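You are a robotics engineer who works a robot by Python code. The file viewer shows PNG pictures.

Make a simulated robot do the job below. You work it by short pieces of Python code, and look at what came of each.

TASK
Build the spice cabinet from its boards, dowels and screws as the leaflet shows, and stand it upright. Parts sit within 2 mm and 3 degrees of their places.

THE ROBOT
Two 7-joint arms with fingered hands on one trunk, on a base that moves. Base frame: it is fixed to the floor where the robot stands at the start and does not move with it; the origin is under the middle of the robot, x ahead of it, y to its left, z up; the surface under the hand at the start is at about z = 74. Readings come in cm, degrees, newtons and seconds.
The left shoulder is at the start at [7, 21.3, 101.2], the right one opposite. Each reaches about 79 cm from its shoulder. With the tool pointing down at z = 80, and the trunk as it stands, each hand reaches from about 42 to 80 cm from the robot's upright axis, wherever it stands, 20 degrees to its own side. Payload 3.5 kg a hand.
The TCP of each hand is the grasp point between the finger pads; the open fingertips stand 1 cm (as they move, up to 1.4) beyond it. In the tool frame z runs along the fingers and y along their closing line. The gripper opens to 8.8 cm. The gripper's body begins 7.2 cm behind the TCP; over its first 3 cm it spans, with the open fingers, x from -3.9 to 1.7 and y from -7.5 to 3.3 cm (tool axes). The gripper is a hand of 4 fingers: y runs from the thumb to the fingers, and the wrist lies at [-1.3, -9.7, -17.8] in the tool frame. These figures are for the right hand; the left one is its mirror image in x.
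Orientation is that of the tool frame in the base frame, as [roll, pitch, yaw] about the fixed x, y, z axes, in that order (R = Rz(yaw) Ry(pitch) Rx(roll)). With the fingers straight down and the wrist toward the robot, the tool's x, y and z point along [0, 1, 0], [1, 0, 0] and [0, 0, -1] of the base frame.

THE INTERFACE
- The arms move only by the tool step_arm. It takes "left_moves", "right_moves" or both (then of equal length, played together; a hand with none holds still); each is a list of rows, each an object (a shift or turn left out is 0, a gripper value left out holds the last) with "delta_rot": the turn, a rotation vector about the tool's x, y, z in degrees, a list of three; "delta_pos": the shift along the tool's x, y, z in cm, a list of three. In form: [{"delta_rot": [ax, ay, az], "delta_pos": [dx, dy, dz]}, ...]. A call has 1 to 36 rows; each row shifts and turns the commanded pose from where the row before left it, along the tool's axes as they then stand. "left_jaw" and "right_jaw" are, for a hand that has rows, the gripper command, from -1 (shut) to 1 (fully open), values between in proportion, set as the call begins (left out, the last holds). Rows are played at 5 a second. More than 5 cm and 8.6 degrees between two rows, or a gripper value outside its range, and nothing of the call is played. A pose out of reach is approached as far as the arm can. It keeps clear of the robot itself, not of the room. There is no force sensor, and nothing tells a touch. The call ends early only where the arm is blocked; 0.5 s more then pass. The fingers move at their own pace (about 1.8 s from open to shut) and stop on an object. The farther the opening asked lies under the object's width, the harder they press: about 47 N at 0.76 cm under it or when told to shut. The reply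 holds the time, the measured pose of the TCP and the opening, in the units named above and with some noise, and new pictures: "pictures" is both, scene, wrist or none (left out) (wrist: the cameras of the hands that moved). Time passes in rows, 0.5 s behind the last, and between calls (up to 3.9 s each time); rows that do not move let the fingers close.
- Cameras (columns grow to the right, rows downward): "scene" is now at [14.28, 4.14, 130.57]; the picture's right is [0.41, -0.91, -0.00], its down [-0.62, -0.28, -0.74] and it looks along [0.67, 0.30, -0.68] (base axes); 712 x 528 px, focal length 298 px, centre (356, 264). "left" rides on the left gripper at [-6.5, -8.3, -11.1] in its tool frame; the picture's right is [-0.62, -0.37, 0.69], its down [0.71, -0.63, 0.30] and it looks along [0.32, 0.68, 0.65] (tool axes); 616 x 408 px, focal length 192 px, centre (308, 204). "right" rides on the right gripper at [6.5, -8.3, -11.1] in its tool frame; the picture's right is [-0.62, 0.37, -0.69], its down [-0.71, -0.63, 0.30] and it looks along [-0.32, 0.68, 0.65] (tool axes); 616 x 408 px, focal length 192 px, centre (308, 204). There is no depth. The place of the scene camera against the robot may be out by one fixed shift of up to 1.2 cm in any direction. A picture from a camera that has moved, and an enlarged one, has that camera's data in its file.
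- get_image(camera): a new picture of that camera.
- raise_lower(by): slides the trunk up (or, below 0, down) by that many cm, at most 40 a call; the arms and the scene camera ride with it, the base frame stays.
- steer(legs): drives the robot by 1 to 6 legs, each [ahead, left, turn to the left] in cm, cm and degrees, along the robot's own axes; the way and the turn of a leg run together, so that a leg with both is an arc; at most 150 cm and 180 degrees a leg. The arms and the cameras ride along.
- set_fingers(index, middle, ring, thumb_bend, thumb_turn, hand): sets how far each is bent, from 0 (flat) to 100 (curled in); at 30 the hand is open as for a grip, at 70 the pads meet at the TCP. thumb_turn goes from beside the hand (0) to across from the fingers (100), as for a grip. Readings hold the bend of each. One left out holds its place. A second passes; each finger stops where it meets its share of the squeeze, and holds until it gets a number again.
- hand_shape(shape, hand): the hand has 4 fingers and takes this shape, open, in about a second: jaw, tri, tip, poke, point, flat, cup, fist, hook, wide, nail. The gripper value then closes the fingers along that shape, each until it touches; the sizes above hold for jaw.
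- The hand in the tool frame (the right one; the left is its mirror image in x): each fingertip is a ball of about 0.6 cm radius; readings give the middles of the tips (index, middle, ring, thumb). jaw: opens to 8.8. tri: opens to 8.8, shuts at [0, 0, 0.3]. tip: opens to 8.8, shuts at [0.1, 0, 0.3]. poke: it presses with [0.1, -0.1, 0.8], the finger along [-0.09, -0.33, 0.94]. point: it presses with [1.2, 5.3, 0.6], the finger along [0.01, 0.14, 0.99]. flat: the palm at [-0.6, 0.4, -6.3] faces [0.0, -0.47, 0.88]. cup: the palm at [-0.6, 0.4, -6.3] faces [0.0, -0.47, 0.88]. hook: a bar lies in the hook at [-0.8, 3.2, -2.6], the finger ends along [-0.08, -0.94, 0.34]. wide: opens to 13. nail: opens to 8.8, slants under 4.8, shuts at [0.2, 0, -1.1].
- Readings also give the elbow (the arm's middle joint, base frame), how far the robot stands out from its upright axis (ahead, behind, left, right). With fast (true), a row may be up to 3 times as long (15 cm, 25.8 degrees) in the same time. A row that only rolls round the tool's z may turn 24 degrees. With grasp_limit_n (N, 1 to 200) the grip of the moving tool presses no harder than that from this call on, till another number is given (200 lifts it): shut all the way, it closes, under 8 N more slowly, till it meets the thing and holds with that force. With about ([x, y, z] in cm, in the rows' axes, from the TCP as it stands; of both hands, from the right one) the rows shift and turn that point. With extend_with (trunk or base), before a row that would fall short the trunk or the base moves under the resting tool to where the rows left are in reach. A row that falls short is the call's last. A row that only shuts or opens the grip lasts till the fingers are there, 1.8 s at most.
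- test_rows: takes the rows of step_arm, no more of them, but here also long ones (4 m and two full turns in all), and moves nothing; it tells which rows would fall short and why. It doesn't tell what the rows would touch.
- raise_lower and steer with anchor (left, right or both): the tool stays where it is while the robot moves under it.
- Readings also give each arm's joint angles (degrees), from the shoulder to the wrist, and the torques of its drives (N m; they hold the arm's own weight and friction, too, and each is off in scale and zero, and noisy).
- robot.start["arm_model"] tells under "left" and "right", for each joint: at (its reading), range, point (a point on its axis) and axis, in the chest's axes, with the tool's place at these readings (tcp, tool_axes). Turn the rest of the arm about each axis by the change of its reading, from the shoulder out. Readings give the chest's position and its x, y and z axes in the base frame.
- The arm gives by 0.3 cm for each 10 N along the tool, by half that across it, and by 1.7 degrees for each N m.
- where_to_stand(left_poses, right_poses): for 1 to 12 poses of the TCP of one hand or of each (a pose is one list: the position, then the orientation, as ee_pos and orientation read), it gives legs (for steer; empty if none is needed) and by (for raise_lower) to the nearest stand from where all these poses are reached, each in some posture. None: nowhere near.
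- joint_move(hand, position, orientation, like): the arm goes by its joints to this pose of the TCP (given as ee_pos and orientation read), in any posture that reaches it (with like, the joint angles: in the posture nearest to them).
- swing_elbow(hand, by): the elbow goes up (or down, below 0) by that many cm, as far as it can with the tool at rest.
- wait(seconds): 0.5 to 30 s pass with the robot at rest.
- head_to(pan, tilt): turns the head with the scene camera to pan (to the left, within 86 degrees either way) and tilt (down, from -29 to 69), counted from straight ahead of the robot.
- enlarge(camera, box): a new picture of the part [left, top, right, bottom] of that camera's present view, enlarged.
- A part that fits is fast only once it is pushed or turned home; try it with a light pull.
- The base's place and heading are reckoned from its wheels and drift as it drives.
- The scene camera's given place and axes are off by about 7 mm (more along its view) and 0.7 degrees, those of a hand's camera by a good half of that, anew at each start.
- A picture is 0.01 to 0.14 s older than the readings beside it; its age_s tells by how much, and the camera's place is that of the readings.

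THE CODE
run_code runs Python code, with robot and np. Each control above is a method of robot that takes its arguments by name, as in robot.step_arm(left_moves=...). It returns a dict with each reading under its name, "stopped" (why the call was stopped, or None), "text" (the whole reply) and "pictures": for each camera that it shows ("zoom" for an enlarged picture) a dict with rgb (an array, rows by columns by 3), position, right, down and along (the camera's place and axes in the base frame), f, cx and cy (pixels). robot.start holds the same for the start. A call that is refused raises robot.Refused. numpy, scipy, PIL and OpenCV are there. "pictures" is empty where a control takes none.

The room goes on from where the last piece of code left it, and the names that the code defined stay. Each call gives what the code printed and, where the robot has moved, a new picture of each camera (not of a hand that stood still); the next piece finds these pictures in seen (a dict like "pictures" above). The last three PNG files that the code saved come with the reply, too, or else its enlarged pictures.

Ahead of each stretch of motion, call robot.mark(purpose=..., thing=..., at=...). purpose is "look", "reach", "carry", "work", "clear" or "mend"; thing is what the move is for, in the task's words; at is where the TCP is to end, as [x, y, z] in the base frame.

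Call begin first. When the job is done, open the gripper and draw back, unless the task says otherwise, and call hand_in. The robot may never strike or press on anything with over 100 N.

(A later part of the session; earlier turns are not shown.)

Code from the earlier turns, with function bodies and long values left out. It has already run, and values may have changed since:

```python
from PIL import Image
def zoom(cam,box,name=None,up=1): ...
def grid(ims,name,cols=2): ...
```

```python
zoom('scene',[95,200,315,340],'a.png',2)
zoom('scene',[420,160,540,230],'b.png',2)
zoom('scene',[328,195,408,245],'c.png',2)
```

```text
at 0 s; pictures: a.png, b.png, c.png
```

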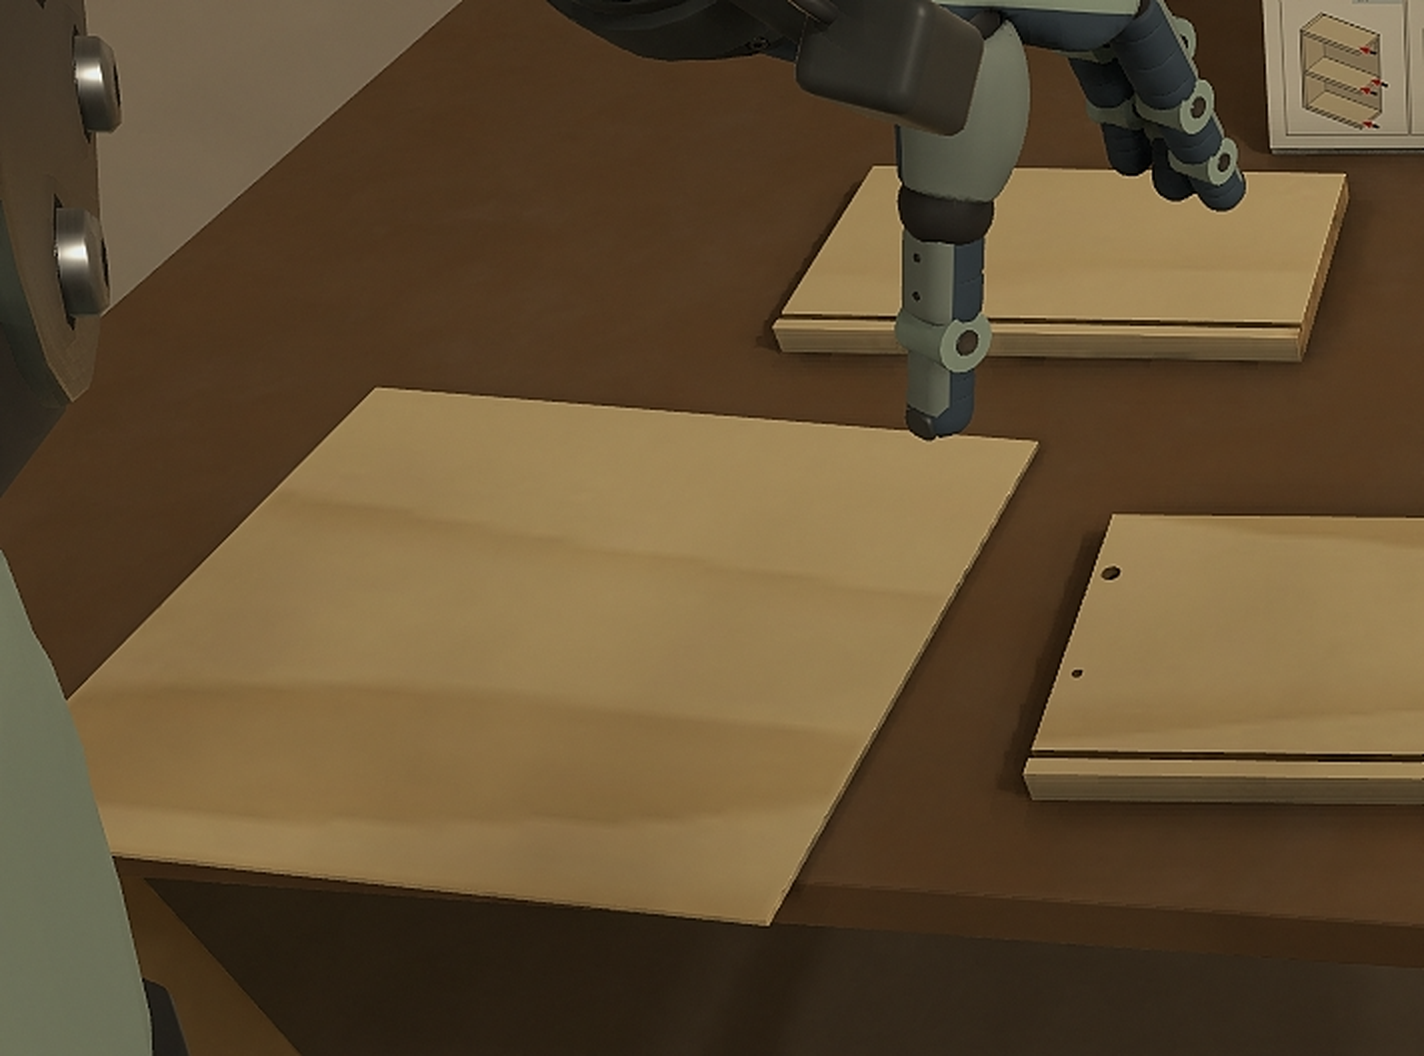

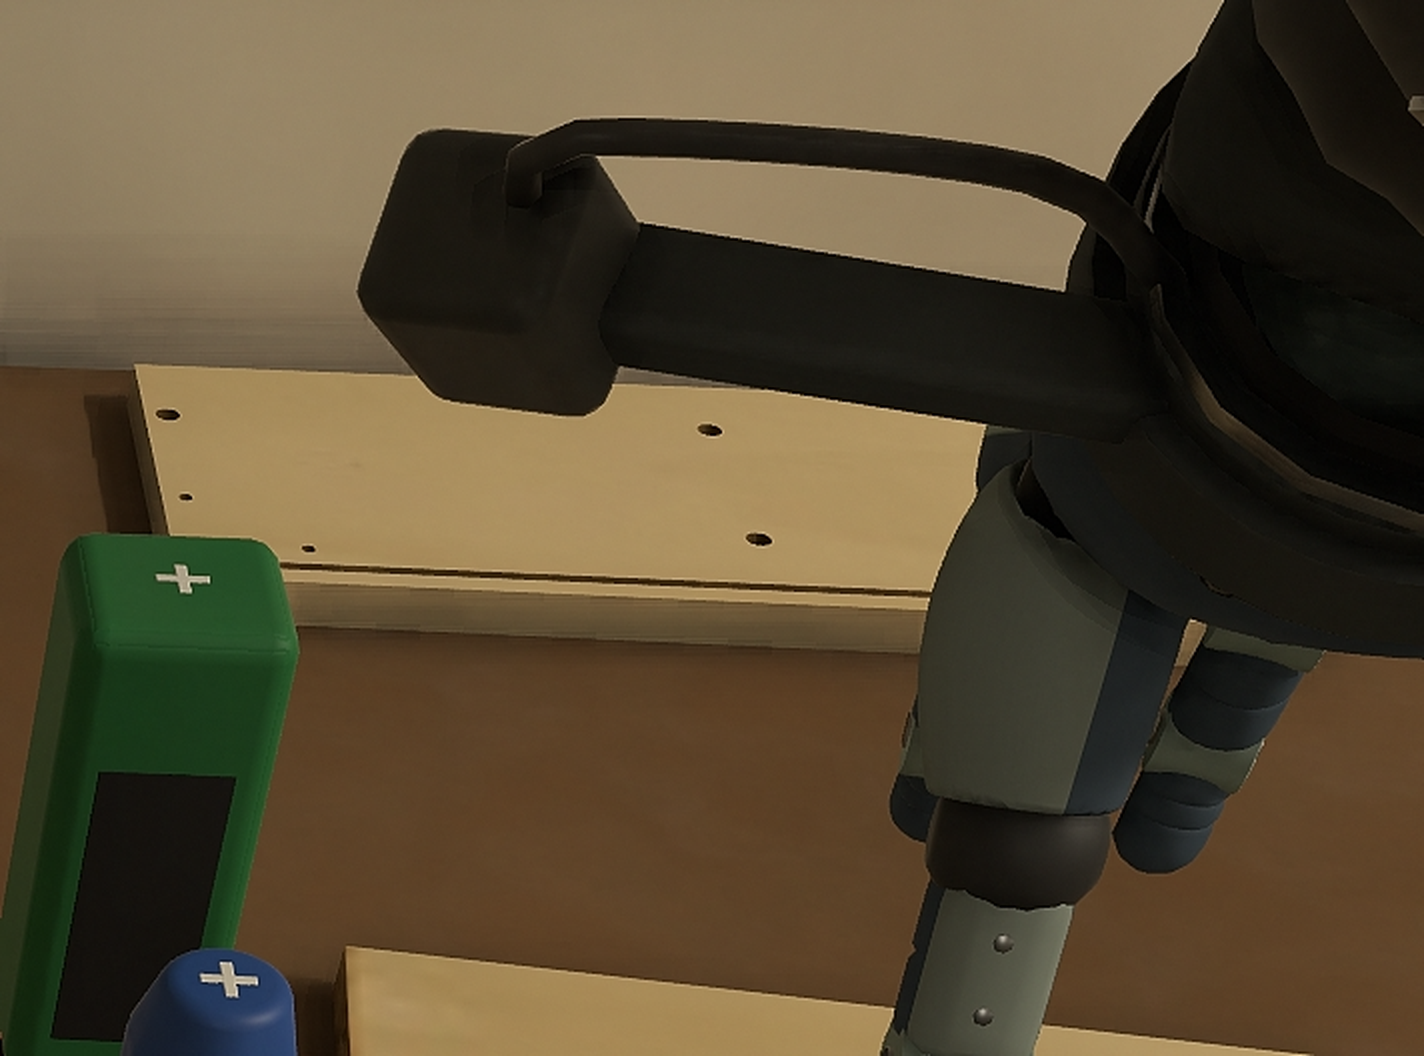

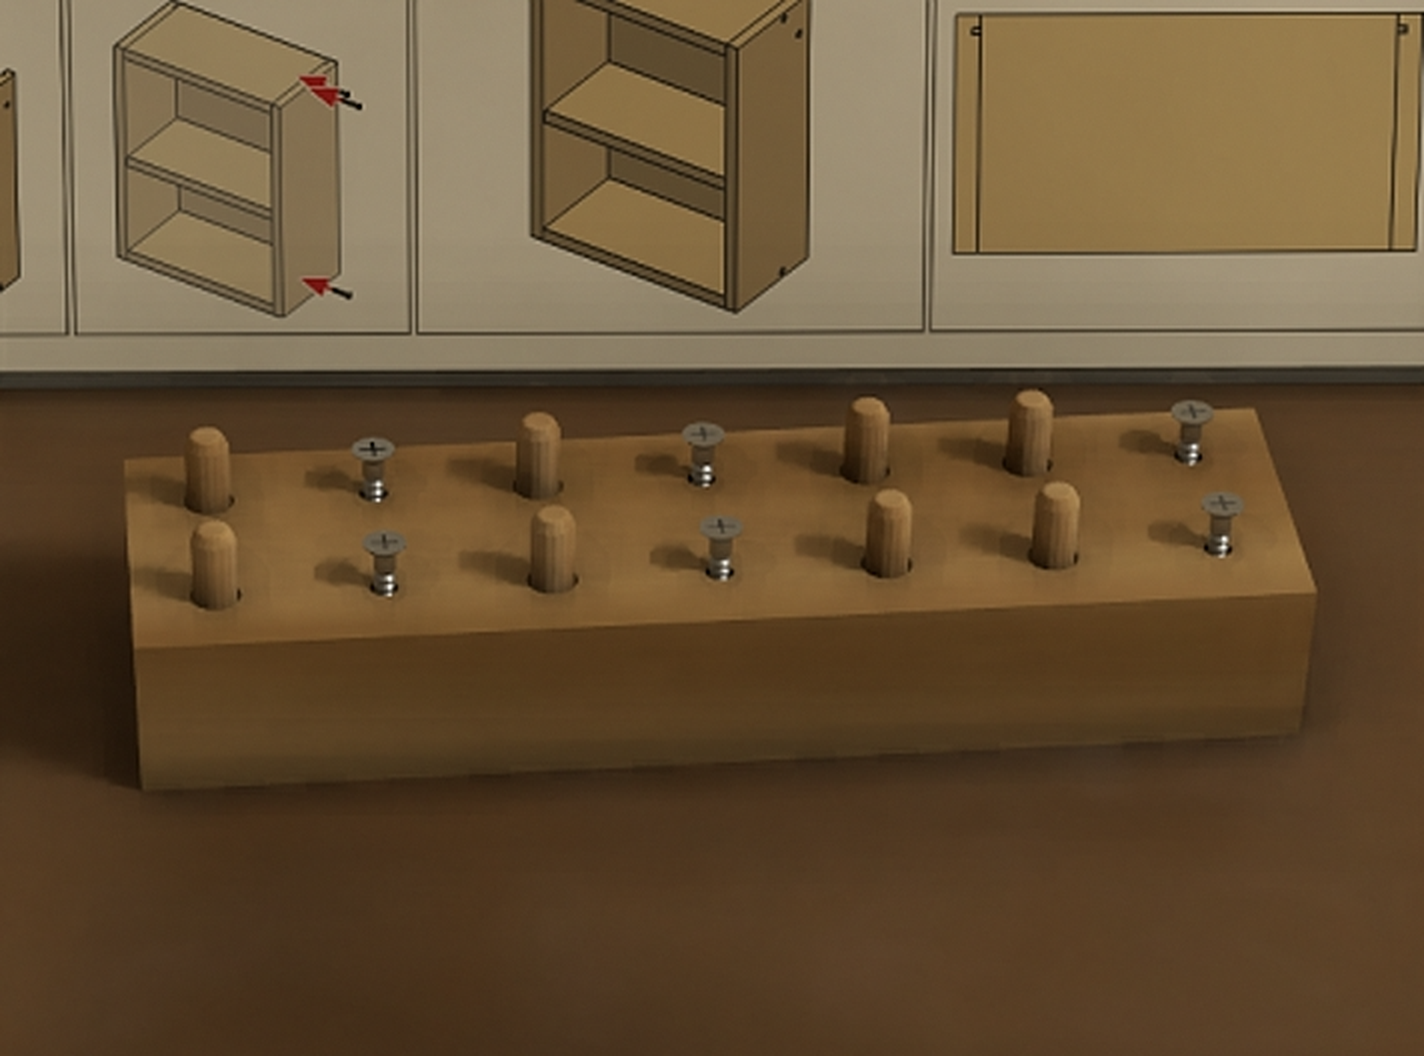

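```python
import time, cv2, os, pickle
from scipy.spatial.transform import Rotation as Rot
from scipy.optimize import least_squares
from PIL import ImageDraw
np.set_printoptions(precision=2,suppress=True,linewidth=150)
def ray(c,u,v):
    d=np.array(c['along'])+(u-c['cx'])/c['f']*np.array(c['right'])+(v-c['cy'])/c['f']*np.array(c['down'])
    return np.array(c['position'],float),d/np.linalg.norm(d)
def onz(c,u,v,z):
    o,d=ray(c,u,v); return o+d*(z-o[2])/d[2]
def proj(c,P):
    P=np.atleast_2d(np.array(P,float))-np.array(c['position'])
    w=P@np.array(c['along'])
    return np.stack([c['cx']+c['f']*(P@np.array(c['right']))/w,c['cy']+c['f']*(P@np.array(c['down']))/w],1)
def tri(obs):
    A=np.zeros((3,3));b=np.zeros(3);rs=[ray(*o) for o in obs]
    for o,d in rs:
        M=np.eye(3)-np.outer(d,d);A+=M;b+=M@o
    p=np.linalg.solve(A,b)
    return p,np.array([np.linalg.norm(np.cross(p-o,d)) for o,d in rs])
zr=zoom('right',[0,0,280,240],'a.png',2)
zl=zoom('left',[280,90,480,320],'b.png',2)
zr2=zoom('right',[200,60,400,300],'c.png',2)
for z in (zr,zl,zr2): print({k:(v if k!='rgb' else v.shape) for k,v in z.items()})
print(robot.get_image(camera='left').keys())
```

```text
{'position': array([ 47.65,   5.32, 114.93]), 'right': array([ 0.37, -0.62,  0.69]), 'down': array([-0.63, -0.71, -0.3 ]), 'along': array([ 0.68, -0.33, -0.66]), 'f': 325.9, 'cx': 523.6, 'cy': 346.8, 'age_s': 0.044, 'rgb': (408, 616, 3)}
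{'position': array([ 33.32,  25.91, 114.97]), 'right': array([-0.37, -0.62, -0.69]), 'down': array([-0.63,  0.71, -0.31]), 'along': array([ 0.68,  0.32, -0.66]), 'f': 340.0, 'cx': 180.3, 'cy': 202.2, 'age_s': 0.039, 'rgb': (408, 616, 3)}
{'position': array([ 47.65,   5.32, 114.93]), 'right': array([ 0.37, -0.62,  0.69]), 'down': array([-0.63, -0.71, -0.3 ]), 'along': array([ 0.68, -0.33, -0.66]), 'f': 325.9, 'cx': 321.6, 'cy': 244.8, 'age_s': 0.044, 'rgb': (408, 616, 3)}
dict_keys(['stopped', 'text', 'taken', 'pictures'])
at 0 s; pictures: a.png, b.png, c.png
```

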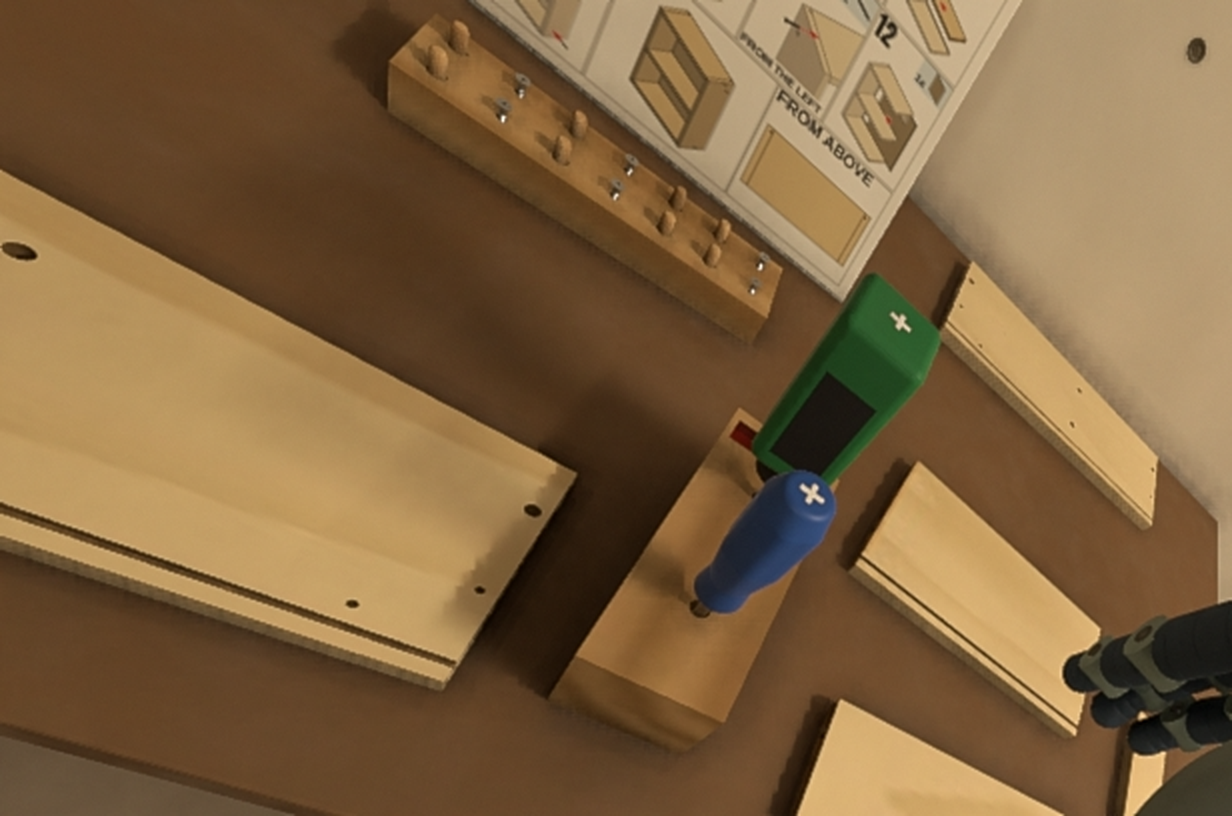

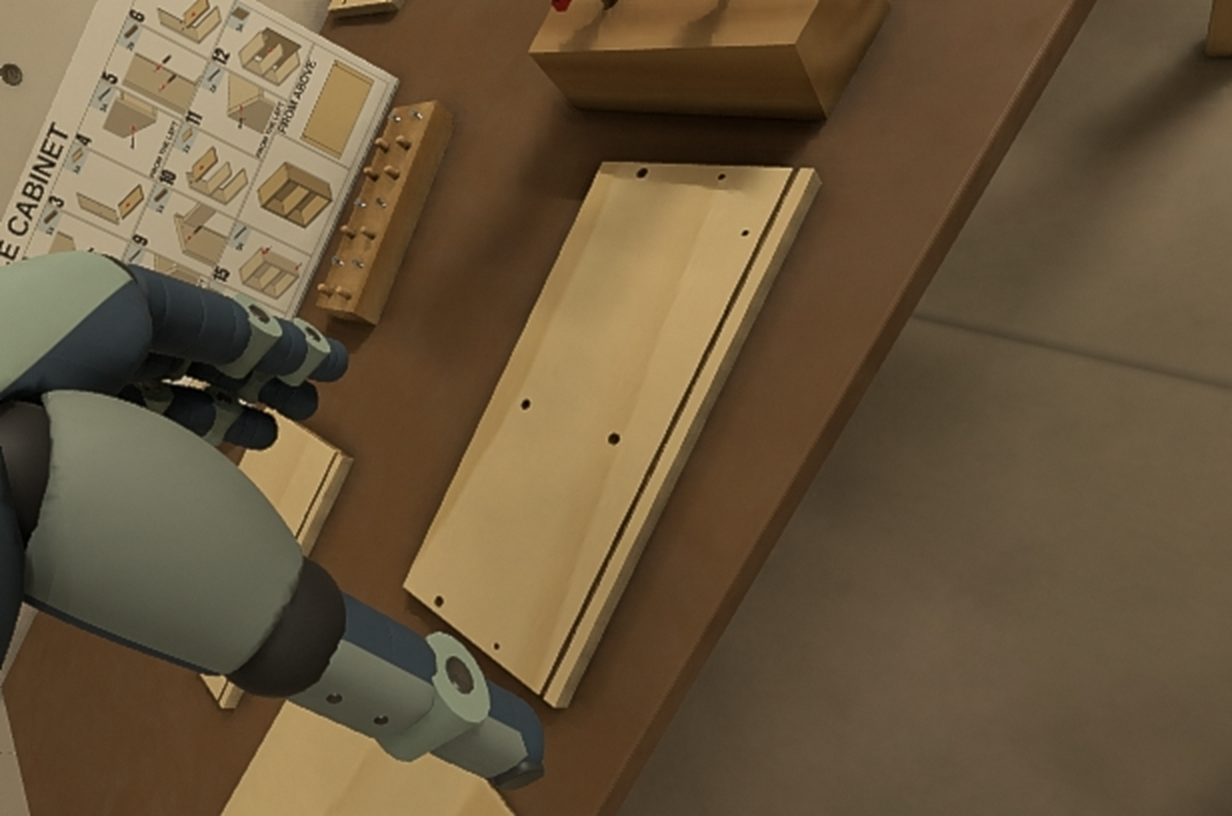

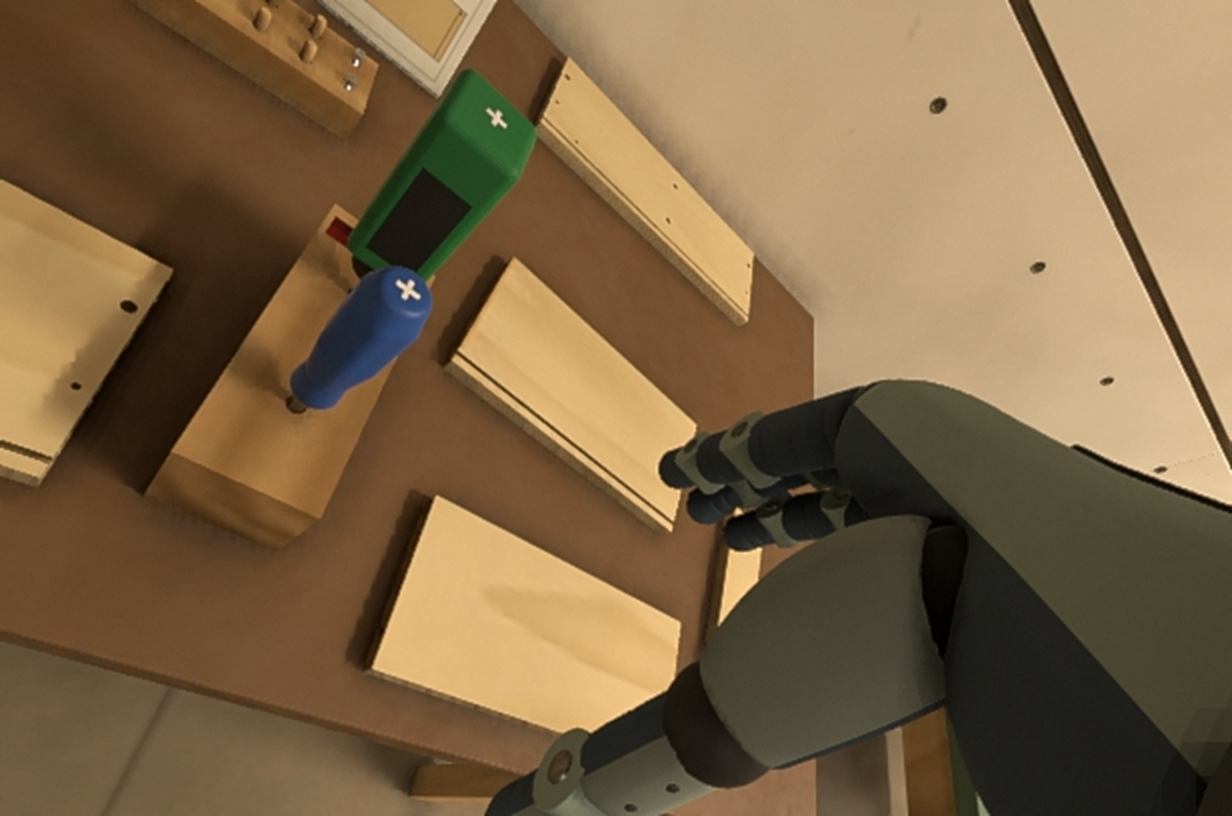

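```python
sA=zoom('scene',[245,230,405,349]); sB=zoom('scene',[325,185,465,320]); sC=zoom('scene',[440,210,640,350])
sD=zoom('scene',[95,200,315,340]); sE=zoom('scene',[420,160,540,230]); sF=zoom('scene',[328,195,408,245])
def h(c,u,v): return (c,u/2-0.25,v/2-0.25)
pts={
'A_dT':[h(sA,1285.5,429),h(zr,532,510),h(zl,641.5,173)],
'A_sT':[h(sA,1299,567.5),h(zr,480,590),h(zl,721.5,177)],
'A_sR':[h(sA,1180.5,646.5),h(zr,352,604),h(zl,745,233)],
'A_d1':[h(sA,698,410.5),h(zr,19,251),h(zl,525.5,404)],
'A_d2':[h(sA,673.5,589.5),h(zl,614,439)],
'A_dB':[h(sA,194,417),h(zl,439,601)],
'A_sB':[h(sA,147.5,554),h(zl,496,646)],
'A_cTF':[h(sA,1303,349),h(zr,577,473),h(zl,603,162)],
'A_cBF':[h(sA,197,337),h(zl,404,586)],
'A_cTK':[h(sA,1340,708),h(zr,444,683),h(zl,813,168)],
'A_cBK':[h(sA,75,692),h(zl,556,706)],
'green':[h(sB,1028,112),h(zr,900,322)],
'blue':[h(sB,1059,376),h(zr,812,494)],
}
for k,o in pts.items(): print(k,*tri(o), onz(*o[0],75.5))
```

```text
A_dT [66.92 18.05 76.75] [0.61 0.24 0.41] [67.5 18.7 75.5]
A_sT [62.09 15.92 76.64] [0.58 0.25 0.36] [62.55 16.54 75.5 ]
A_sR [58.19 17.87 76.5 ] [0.54 0.22 0.35] [58.55 18.5  75.5 ]
A_d1 [60.97 34.14 76.14] [0.45 0.14 0.42] [61.09 34.72 75.5 ]
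A_d2 [54.19 31.28 76.7 ] [0.34 0.34] [54.69 31.95 75.5 ]
A_dB [55.33 48.25 75.1 ] [0.32 0.32] [54.75 48.09 75.5 ]
A_sB [50.28 46.14 75.04] [0.26 0.26] [49.79 45.96 75.5 ]
A_cTF [70.32 18.72 76.75] [0.61 0.24 0.4 ] [70.92 19.36 75.5 ]
A_cBF [58.08 50.15 75.29] [0.33 0.33] [57.59 50.11 75.5 ]
A_cTK [57.92 13.3  76.65] [0.61 0.27 0.38] [58.32 13.91 75.5 ]
A_cBK [45.08 44.42 75.6 ] [0.2 0.2] [45.01 44.64 75.5 ]
green [80.19 12.92 93.28] [0.06 0.06] [111.74  17.18  75.5 ]
blue [68.26  8.87 92.42] [0.27 0.27] [92.31 11.36 75.5 ]
at 0 s; pictures: 022_zoom.png, 023_zoom.png, 024_zoom.png
```

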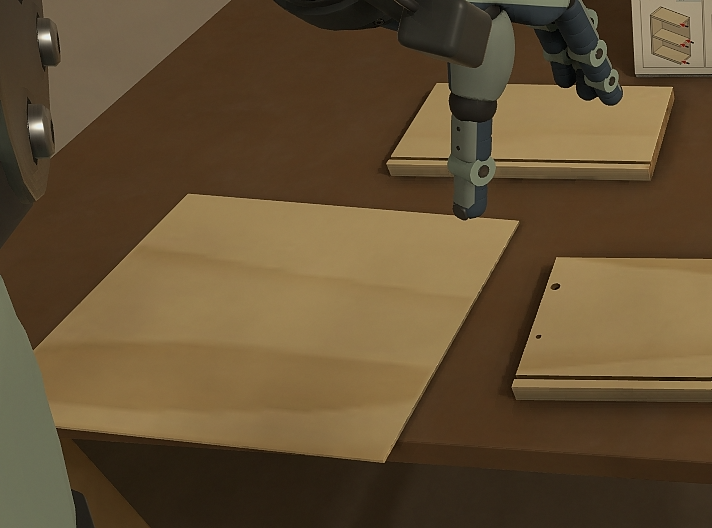

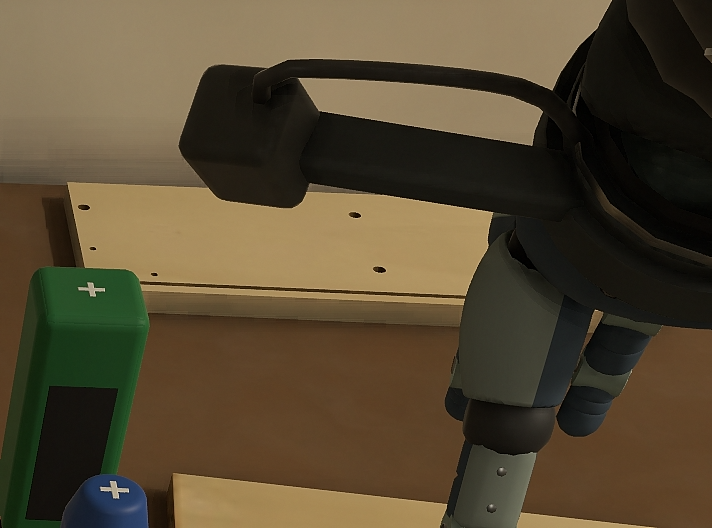

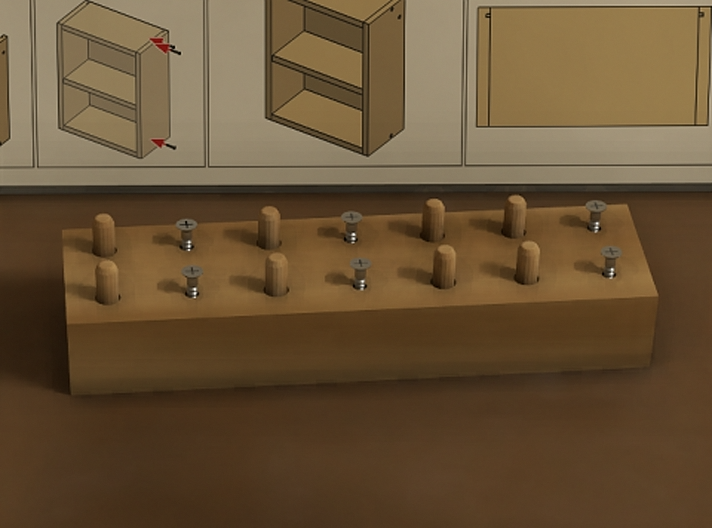

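```python
def nopic(): Image.new('RGB',(8,8)).save('n.png')
def corr(c,e):
    # e: 3 shift (camera axes), 3 rotvec (camera axes, rad)
    M=np.array([c['right'],c['down'],c['along']],float).T
    U,_,Vt=np.linalg.svd(M);M=U@Vt
    M2=M@Rot.from_rotvec(e[3:6]).as_matrix()
    d=dict(c);d['position']=np.array(c['position'])+M@e[:3];d['right'],d['down'],d['along']=M2.T
    return d
for c,n in ((sA,0),(sB,0),(sC,0),(sD,0),(sE,0),(sF,0),(zr,1),(zr2,1),(zl,2)): c['id']=n
top={k:v for k,v in pts.items() if k.startswith('A_')}
top.update({'R1_fl':[h(sC,66,175),h(zr,919,462),h(zr2,514,258)],'S_fl':[h(sC,191,580),h(zr,840,700),h(zr2,436,495)],
'S_fr':[h(sC,914,625),h(zr2,680,622)],'S_nl':[h(sC,261,862),h(zr2,371,668)],'B_fl':[h(sE,135,365),h(zr,972,263)],
'B_d1':[h(sE,709.5,430),h(zr,1079.5,391)],'B_d2':[h(sE,759,539.5),h(zr,1072,425)],'L1_nr':[h(sD,1301,335),h(zl,349,457)]})
free={'green':pts['green'],'blue':pts['blue'],'rk_nl':[h(sF,135,649),h(zr,390,63),h(zl,352,311)],'rk_nr':[h(sF,1316,590),h(zr,766,316),h(zl,437,100)],
'blk_nl':[h(sB,866,824),h(zr,577,657),h(zl,795,45)],'blk_fl':[h(sB,837,426),h(zr,739,409),h(zl,529,51)]}
tk=list(top);fk=list(free)
def unpack(x):
    E=x[:18].reshape(3,6);zt=x[18];P={}
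    for i,k in enumerate(tk):P[k]=np.r_[x[19+2*i:21+2*i],zt]
    o=19+2*len(tk)
    for i,k in enumerate(fk):P[k]=x[o+3*i:o+3*i+3]
    return E,zt,P
def res(x):
    E,zt,P=unpack(x);r=[]
    for k,o in list(top.items())+list(free.items()):
        for c,u,v in o: r+=list((proj(corr(c,E[c['id']]),P[k])[0]-[u,v])/0.7)
    r+=list(E[0,:3]/0.8)+list(E[0,3:]/0.008)
    for j in (1,2): r+=list(E[j,:3]/0.3)+list(E[j,3:]/0.005)
    r.append((zt-75.6)/0.7)
    return np.array(r)
x0=np.r_[np.zeros(18),75.6,np.concatenate([tri(top[k])[0][:2] for k in tk]),np.concatenate([tri(free[k])[0] for k in fk])]
s=least_squares(res,x0,loss='soft_l1');E0,zt,P0=unpack(s.x)
print(np.c_[E0[:,:3],np.degrees(E0[:,3:])],zt,np.sqrt(np.mean(s.fun**2)),np.abs(s.fun).max())
for k in P0: print(k,P0[k])
def S(c,u,v,z): 
    _,u,v=h(c,u,v);return onz(corr(c,E0[c['id']]),u,v,z)
D=lambda a,b:np.linalg.norm(np.array(a)-b)
print('side',D(P0['A_cTF'],P0['A_cBF']),D(P0['A_cTK'],P0['A_cBK']),D(P0['A_cTF'],P0['A_cTK']),D(P0['A_cBF'],P0['A_cBK']))
for n,c,q in (('R1',sC,[(66,175),(665,241),(747,459),(75,374)]),('S',sC,[(191,580),(914,625),(1084,918),(261,862)]),('rail',sC,[(908,349),(1038,362),(1344,871),(1175,849)]),('L1',sD,[(874,167),(1347,174),(1301,335),(773,329)])):
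    Q=np.array([S(c,*p,zt) for p in q]);print(n,Q[:,:2].tolist(),[round(D(Q[i],Q[(i+1)%4]),2) for i in range(4)])
Q=np.array([S(sD,*p,zt-1.3) for p in [(376,388),(1039,441),(769,924)]]);print('back',Q,D(Q[0],Q[1]),D(Q[1],Q[2]))
for z in (zt-1.2,zt-1.4,zt-1.6,zt-1.8): print(S(sA,1336,742,z),S(sA,85,727,z))
print('edge',S(sA,0,858,zt-1.6),S(sA,1424,955,zt-1.6),S(sC,1424,1045,zt-1.6))
nopic()
```

```text
[[ 0.45 -0.05 -0.83  0.15  0.07 -0.03]
 [ 0.11 -0.07 -0.16 -0.11  0.11  0.08]
 [ 0.21  0.1   0.41 -0.32 -0.02  0.01]] 75.98213719797748 0.5931450627687609 4.858715455230457
A_dT [67.59 18.09 75.98]
A_sT [62.59 15.91 75.98]
A_sR [58.55 17.89 75.98]
A_d1 [61.14 34.18 75.98]
A_d2 [54.69 31.4  75.98]
A_dB [54.77 47.59 75.98]
A_sB [49.78 45.46 75.98]
A_cTF [71.05 18.77 75.98]
A_cBF [57.62 49.61 75.98]
A_cTK [58.35 13.26 75.98]
A_cBK [44.95 44.11 75.98]
R1_fl [95.3   8.18 75.98]
S_fl [72.59 -0.75 75.98]
S_fr [ 80.81 -24.02  75.98]
S_nl [61.16 -4.71 75.98]
B_fl [125.31  21.21  75.98]
B_d1 [128.59   3.23  75.98]
B_d2 [121.97   0.92  75.98]
L1_nr [71.15 49.13 75.98]
green [74.98 11.61 96.91]
blue [67.02  8.36 93.93]
rk_nl [80.43 40.43 77.49]
rk_nr [90.07 22.18 77.86]
blk_nl [61.05 10.19 81.38]
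blk_fl [78.49 16.31 81.64]
side 33.64086811621454 33.63194676927586 13.842510496446678 13.806205345427685
R1 [[95.26776222811337, 8.191726748032771], [100.99355901110947, -15.873541169397935], [87.65283008304077, -18.850248737278243], [82.0781275399805, 5.194772667201356]] [np.float64(24.74), np.float64(13.67), np.float64(24.68), np.float64(13.53)]
S [[72.61616493033974, -0.7630320447074288], [80.81112424538505, -24.027534406651927], [69.42563634722924, -27.967351739957593], [61.16239109028825, -4.717661803732076]] [np.float64(24.67), np.float64(12.05), np.float64(24.67), np.float64(12.12)]
rail [[97.33456441271788, -24.79727471388645], [98.5730326533371, -29.44354401051919], [74.76759140898851, -35.57627213922102], [73.5585904946085, -30.89071235659687]] [np.float64(4.81), np.float64(24.58), np.float64(4.84), np.float64(24.54)]
L1 [[74.1285903161002, 77.06883241227153], [83.69587143878334, 54.400235863348975], [71.24222761509529, 49.17025623301446], [61.46932927426178, 71.81866567420992]] [np.float64(24.6), np.float64(13.51), np.float64(24.67), np.float64(13.7)]
back [[51.66 86.81 74.68]
 [61.24 56.68 74.68]
 [36.65 48.87 74.68]] 31.616983473247497 25.79903204088989
[58.16 13.21 74.78] [44.78 43.98 74.78]
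[58.32 13.24 74.58] [44.89 44.12 74.58]
[58.48 13.28 74.38] [45.   44.27 74.38]
[58.63 13.31 74.18] [45.11 44.41 74.18]
edge [40.64 43.53 74.38] [53.02  9.11 74.38] [ 70.08 -37.62  74.38]
at 0 s; pictures: n.png
```

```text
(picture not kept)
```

```python
AM=robot.start['arm_model']
def RfromE(e): return Rot.from_euler('xyz',e,degrees=True).as_matrix()
def EfromR(R): return Rot.from_matrix(R).as_euler('xyz',degrees=True)
def rv(a,deg): a=np.array(a,float);return Rot.from_rotvec(a/np.linalg.norm(a)*np.radians(deg)).as_matrix()
ST={k:v for k,v in robot.start.items() if k not in('pictures','text','arm_model')}
def pose(hand,st=None):
    st=st or ST;return np.array(st[hand+'_ee_pos'],float),RfromE(st[hand+'_orientation'])
zf=zoom('left',[200,170,380,330],'a.png',2)
zg=zoom('scene',[215,170,305,260],'b.png',2)
zh=zoom('right',[245,150,445,330],'c.png',2)
print(robot.test_rows(right_moves=[{'delta_pos':[0,0,5]}]))
print(robot.where_to_stand(right_poses=[[120,0,80,180,0,110]]))
```

```text
{'stopped': None, 'text': 'every row is in reach\nright fingertips at the last pose, as now bent (base frame): [[61.0, -0.8, 98.7], [61.1, -2.2, 98.6], [61.1, -3.6, 98.9], [51.1, -1.3, 98.8]]', 'every row is in reach': '', 'right fingertips at the last pose, as now bent (base frame)': [[61.0, -0.8, 98.7], [61.1, -2.2, 98.6], [61.1, -3.6, 98.9], [51.1, -1.3, 98.8]], 'pictures': {}}
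{'stopped': None, 'text': 'legs: [[52.5, 0.0, 0.0], [0.0, 0.0, 30.0]]\nby: 0.0', 'legs': [[52.5, 0.0, 0.0], [0.0, 0.0, 30.0]], 'by': 0.0, 'pictures': {}}
at 0 s; pictures: scene, a.png, b.png, c.png
```

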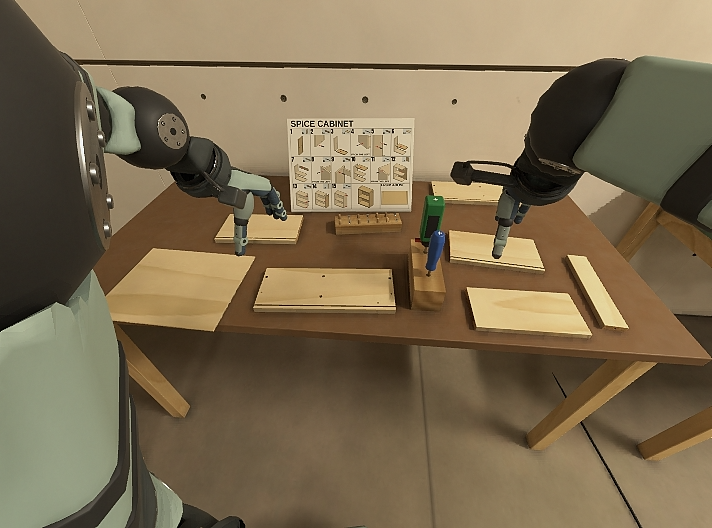

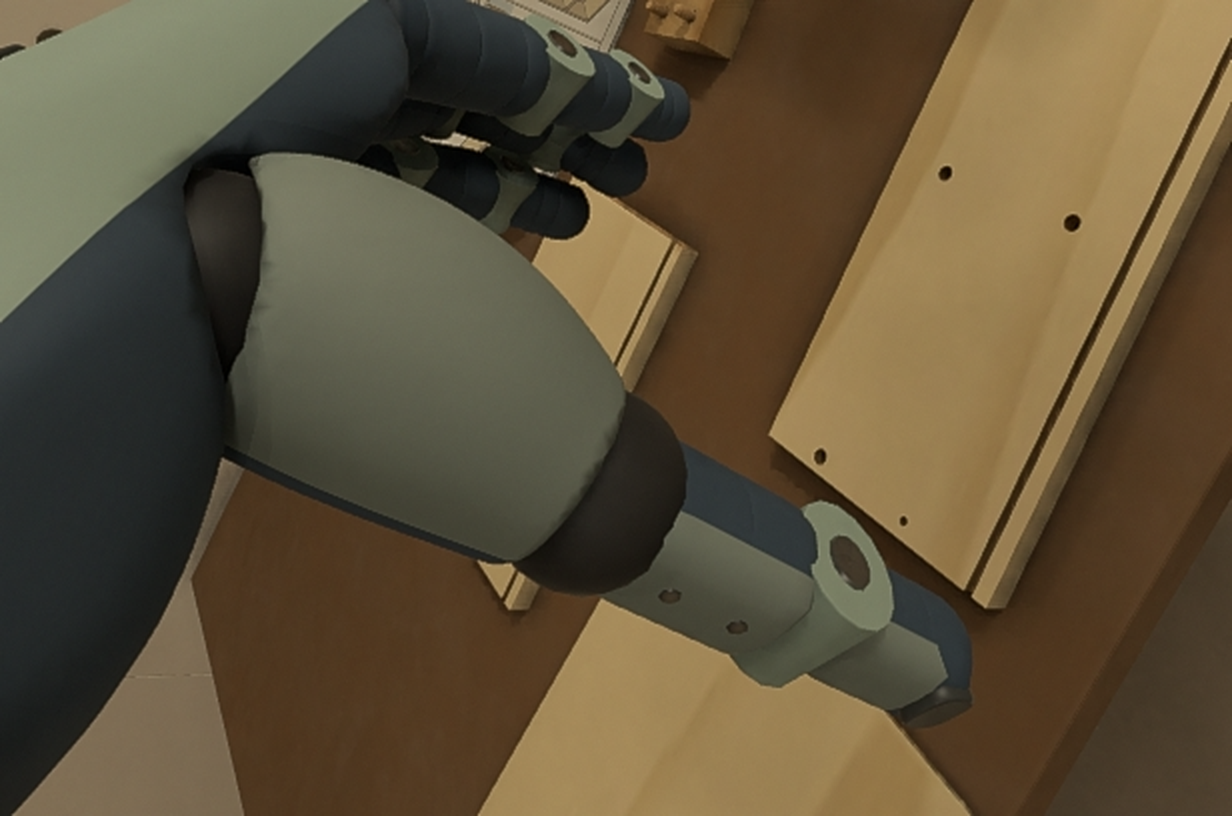

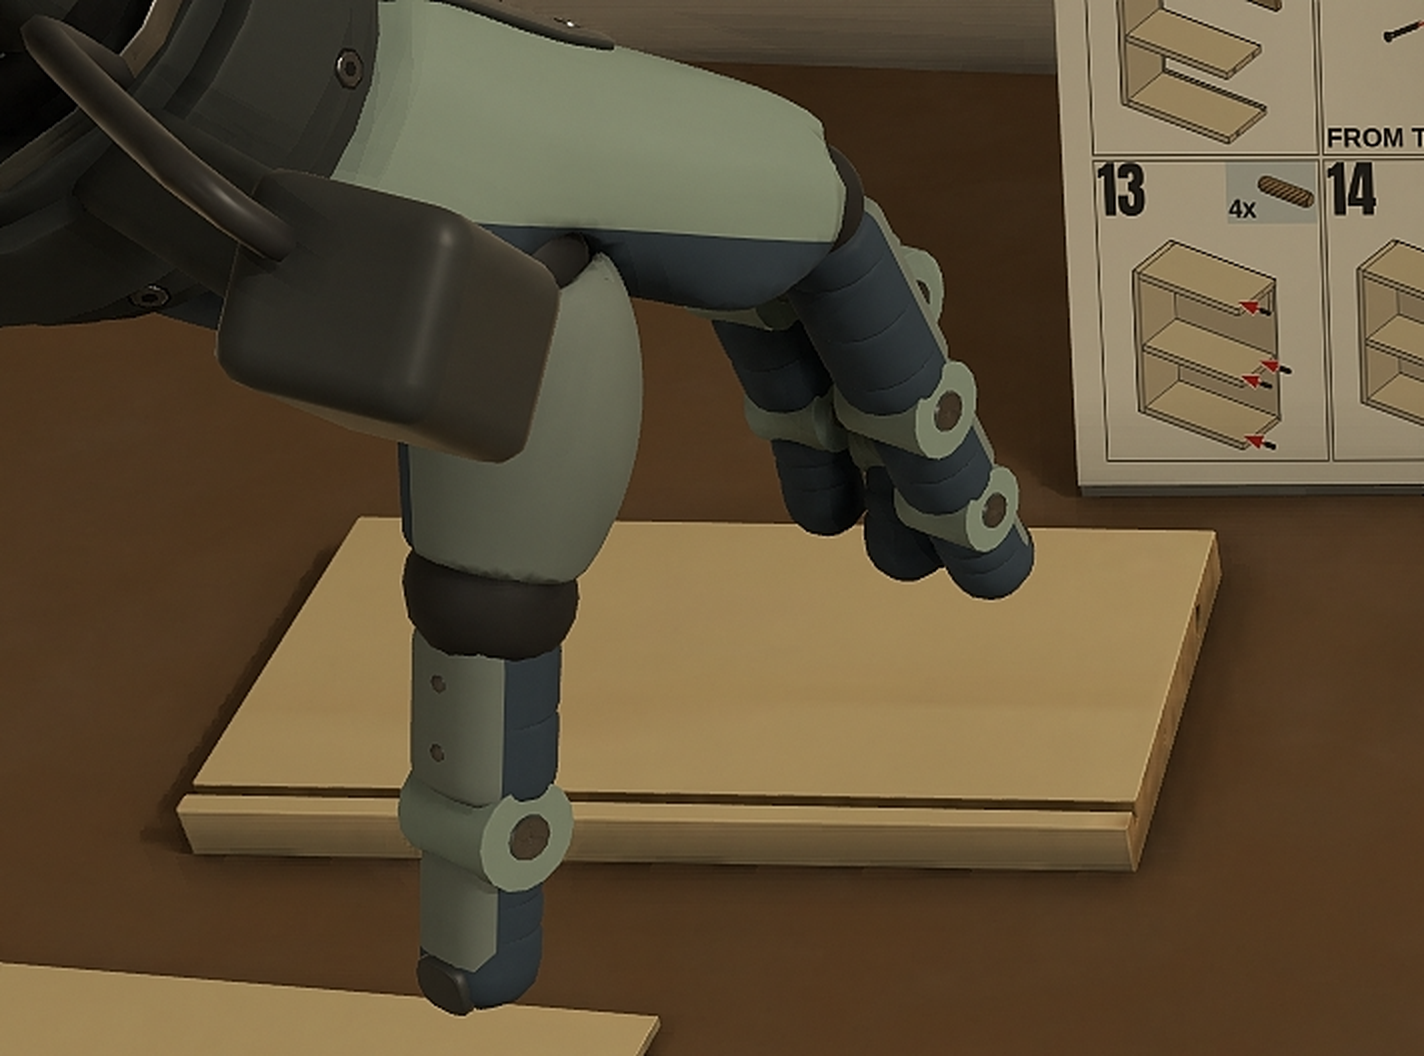

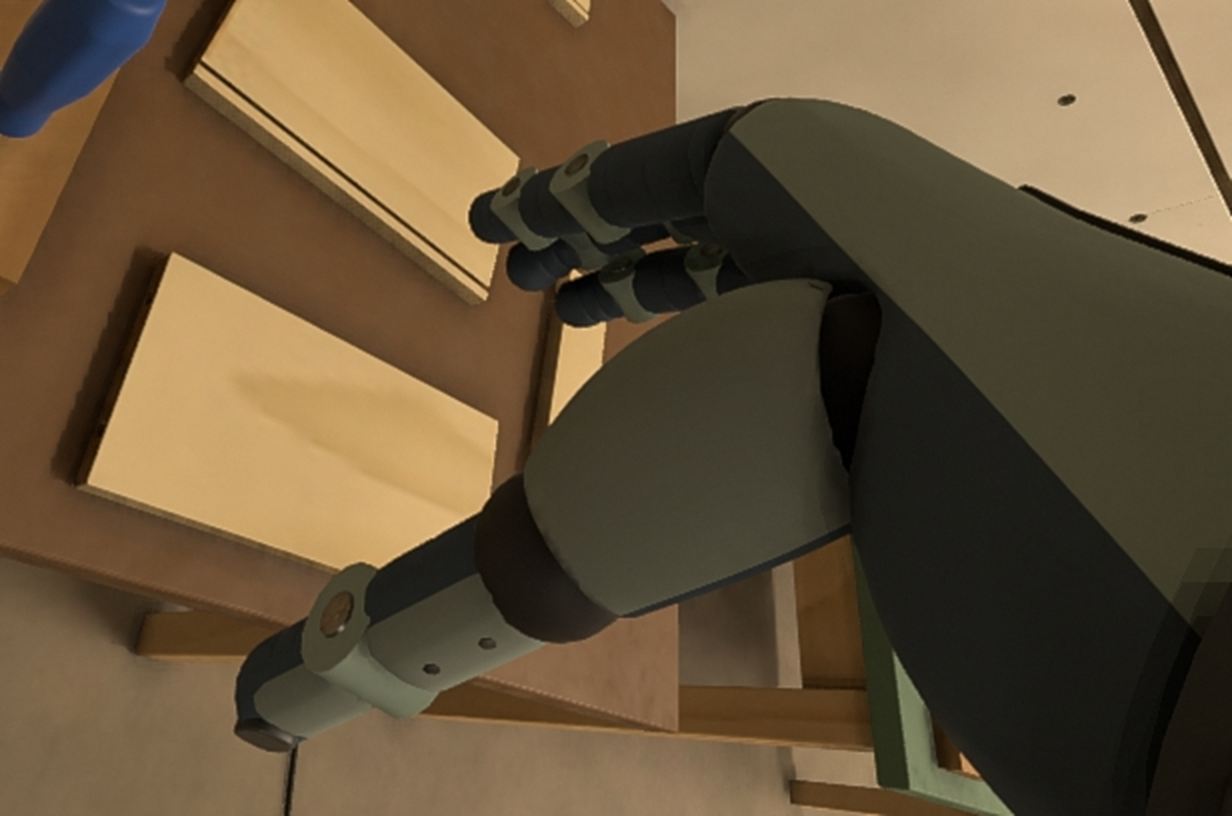

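```python
zf['id']=2;zg['id']=0;zh['id']=1
def T(*o):
    return tri([(corr(c,E0[c['id']]),u/2-.25,v/2-.25) for c,u,v in o])
p,R=pose('left')
for n,a,b in (('PIP',(563,45),(947,410)),('DIP',(640,72),(995,510)),('tip',(660,108),(990,556)),('IP',(850,562),(529,837)),('ttip',(918,655),(485,955)),('tMCP',(600,495),(490,585)),('MCP',(385,45),(815,200))):
    q,e=T((zf,*a),(zg,*b));print(n,R.T@(q-p),e)
za=zoom('left',[322,10,432,110],'a.png',2)
zb=zoom('scene',[400,190,460,290],'b.png',2)
zc=zoom('right',[200,75,290,195],'c.png',2)
```

```text
PIP [-1.33  4.29 -2.65] [0.02 0.02]
DIP [-1.23  4.98 -0.65] [0.01 0.01]
tip [-0.58  5.45  0.58] [0. 0.]
IP [-0.95 -4.25 -1.41] [0.1 0.1]
ttip [-0.31 -4.92  0.12] [0.13 0.13]
tMCP [-0.92 -3.68 -4.63] [0.13 0.13]
MCP [-0.14  4.06 -5.33] [0.19 0.19]
at 0 s; pictures: a.png, b.png, c.png
```

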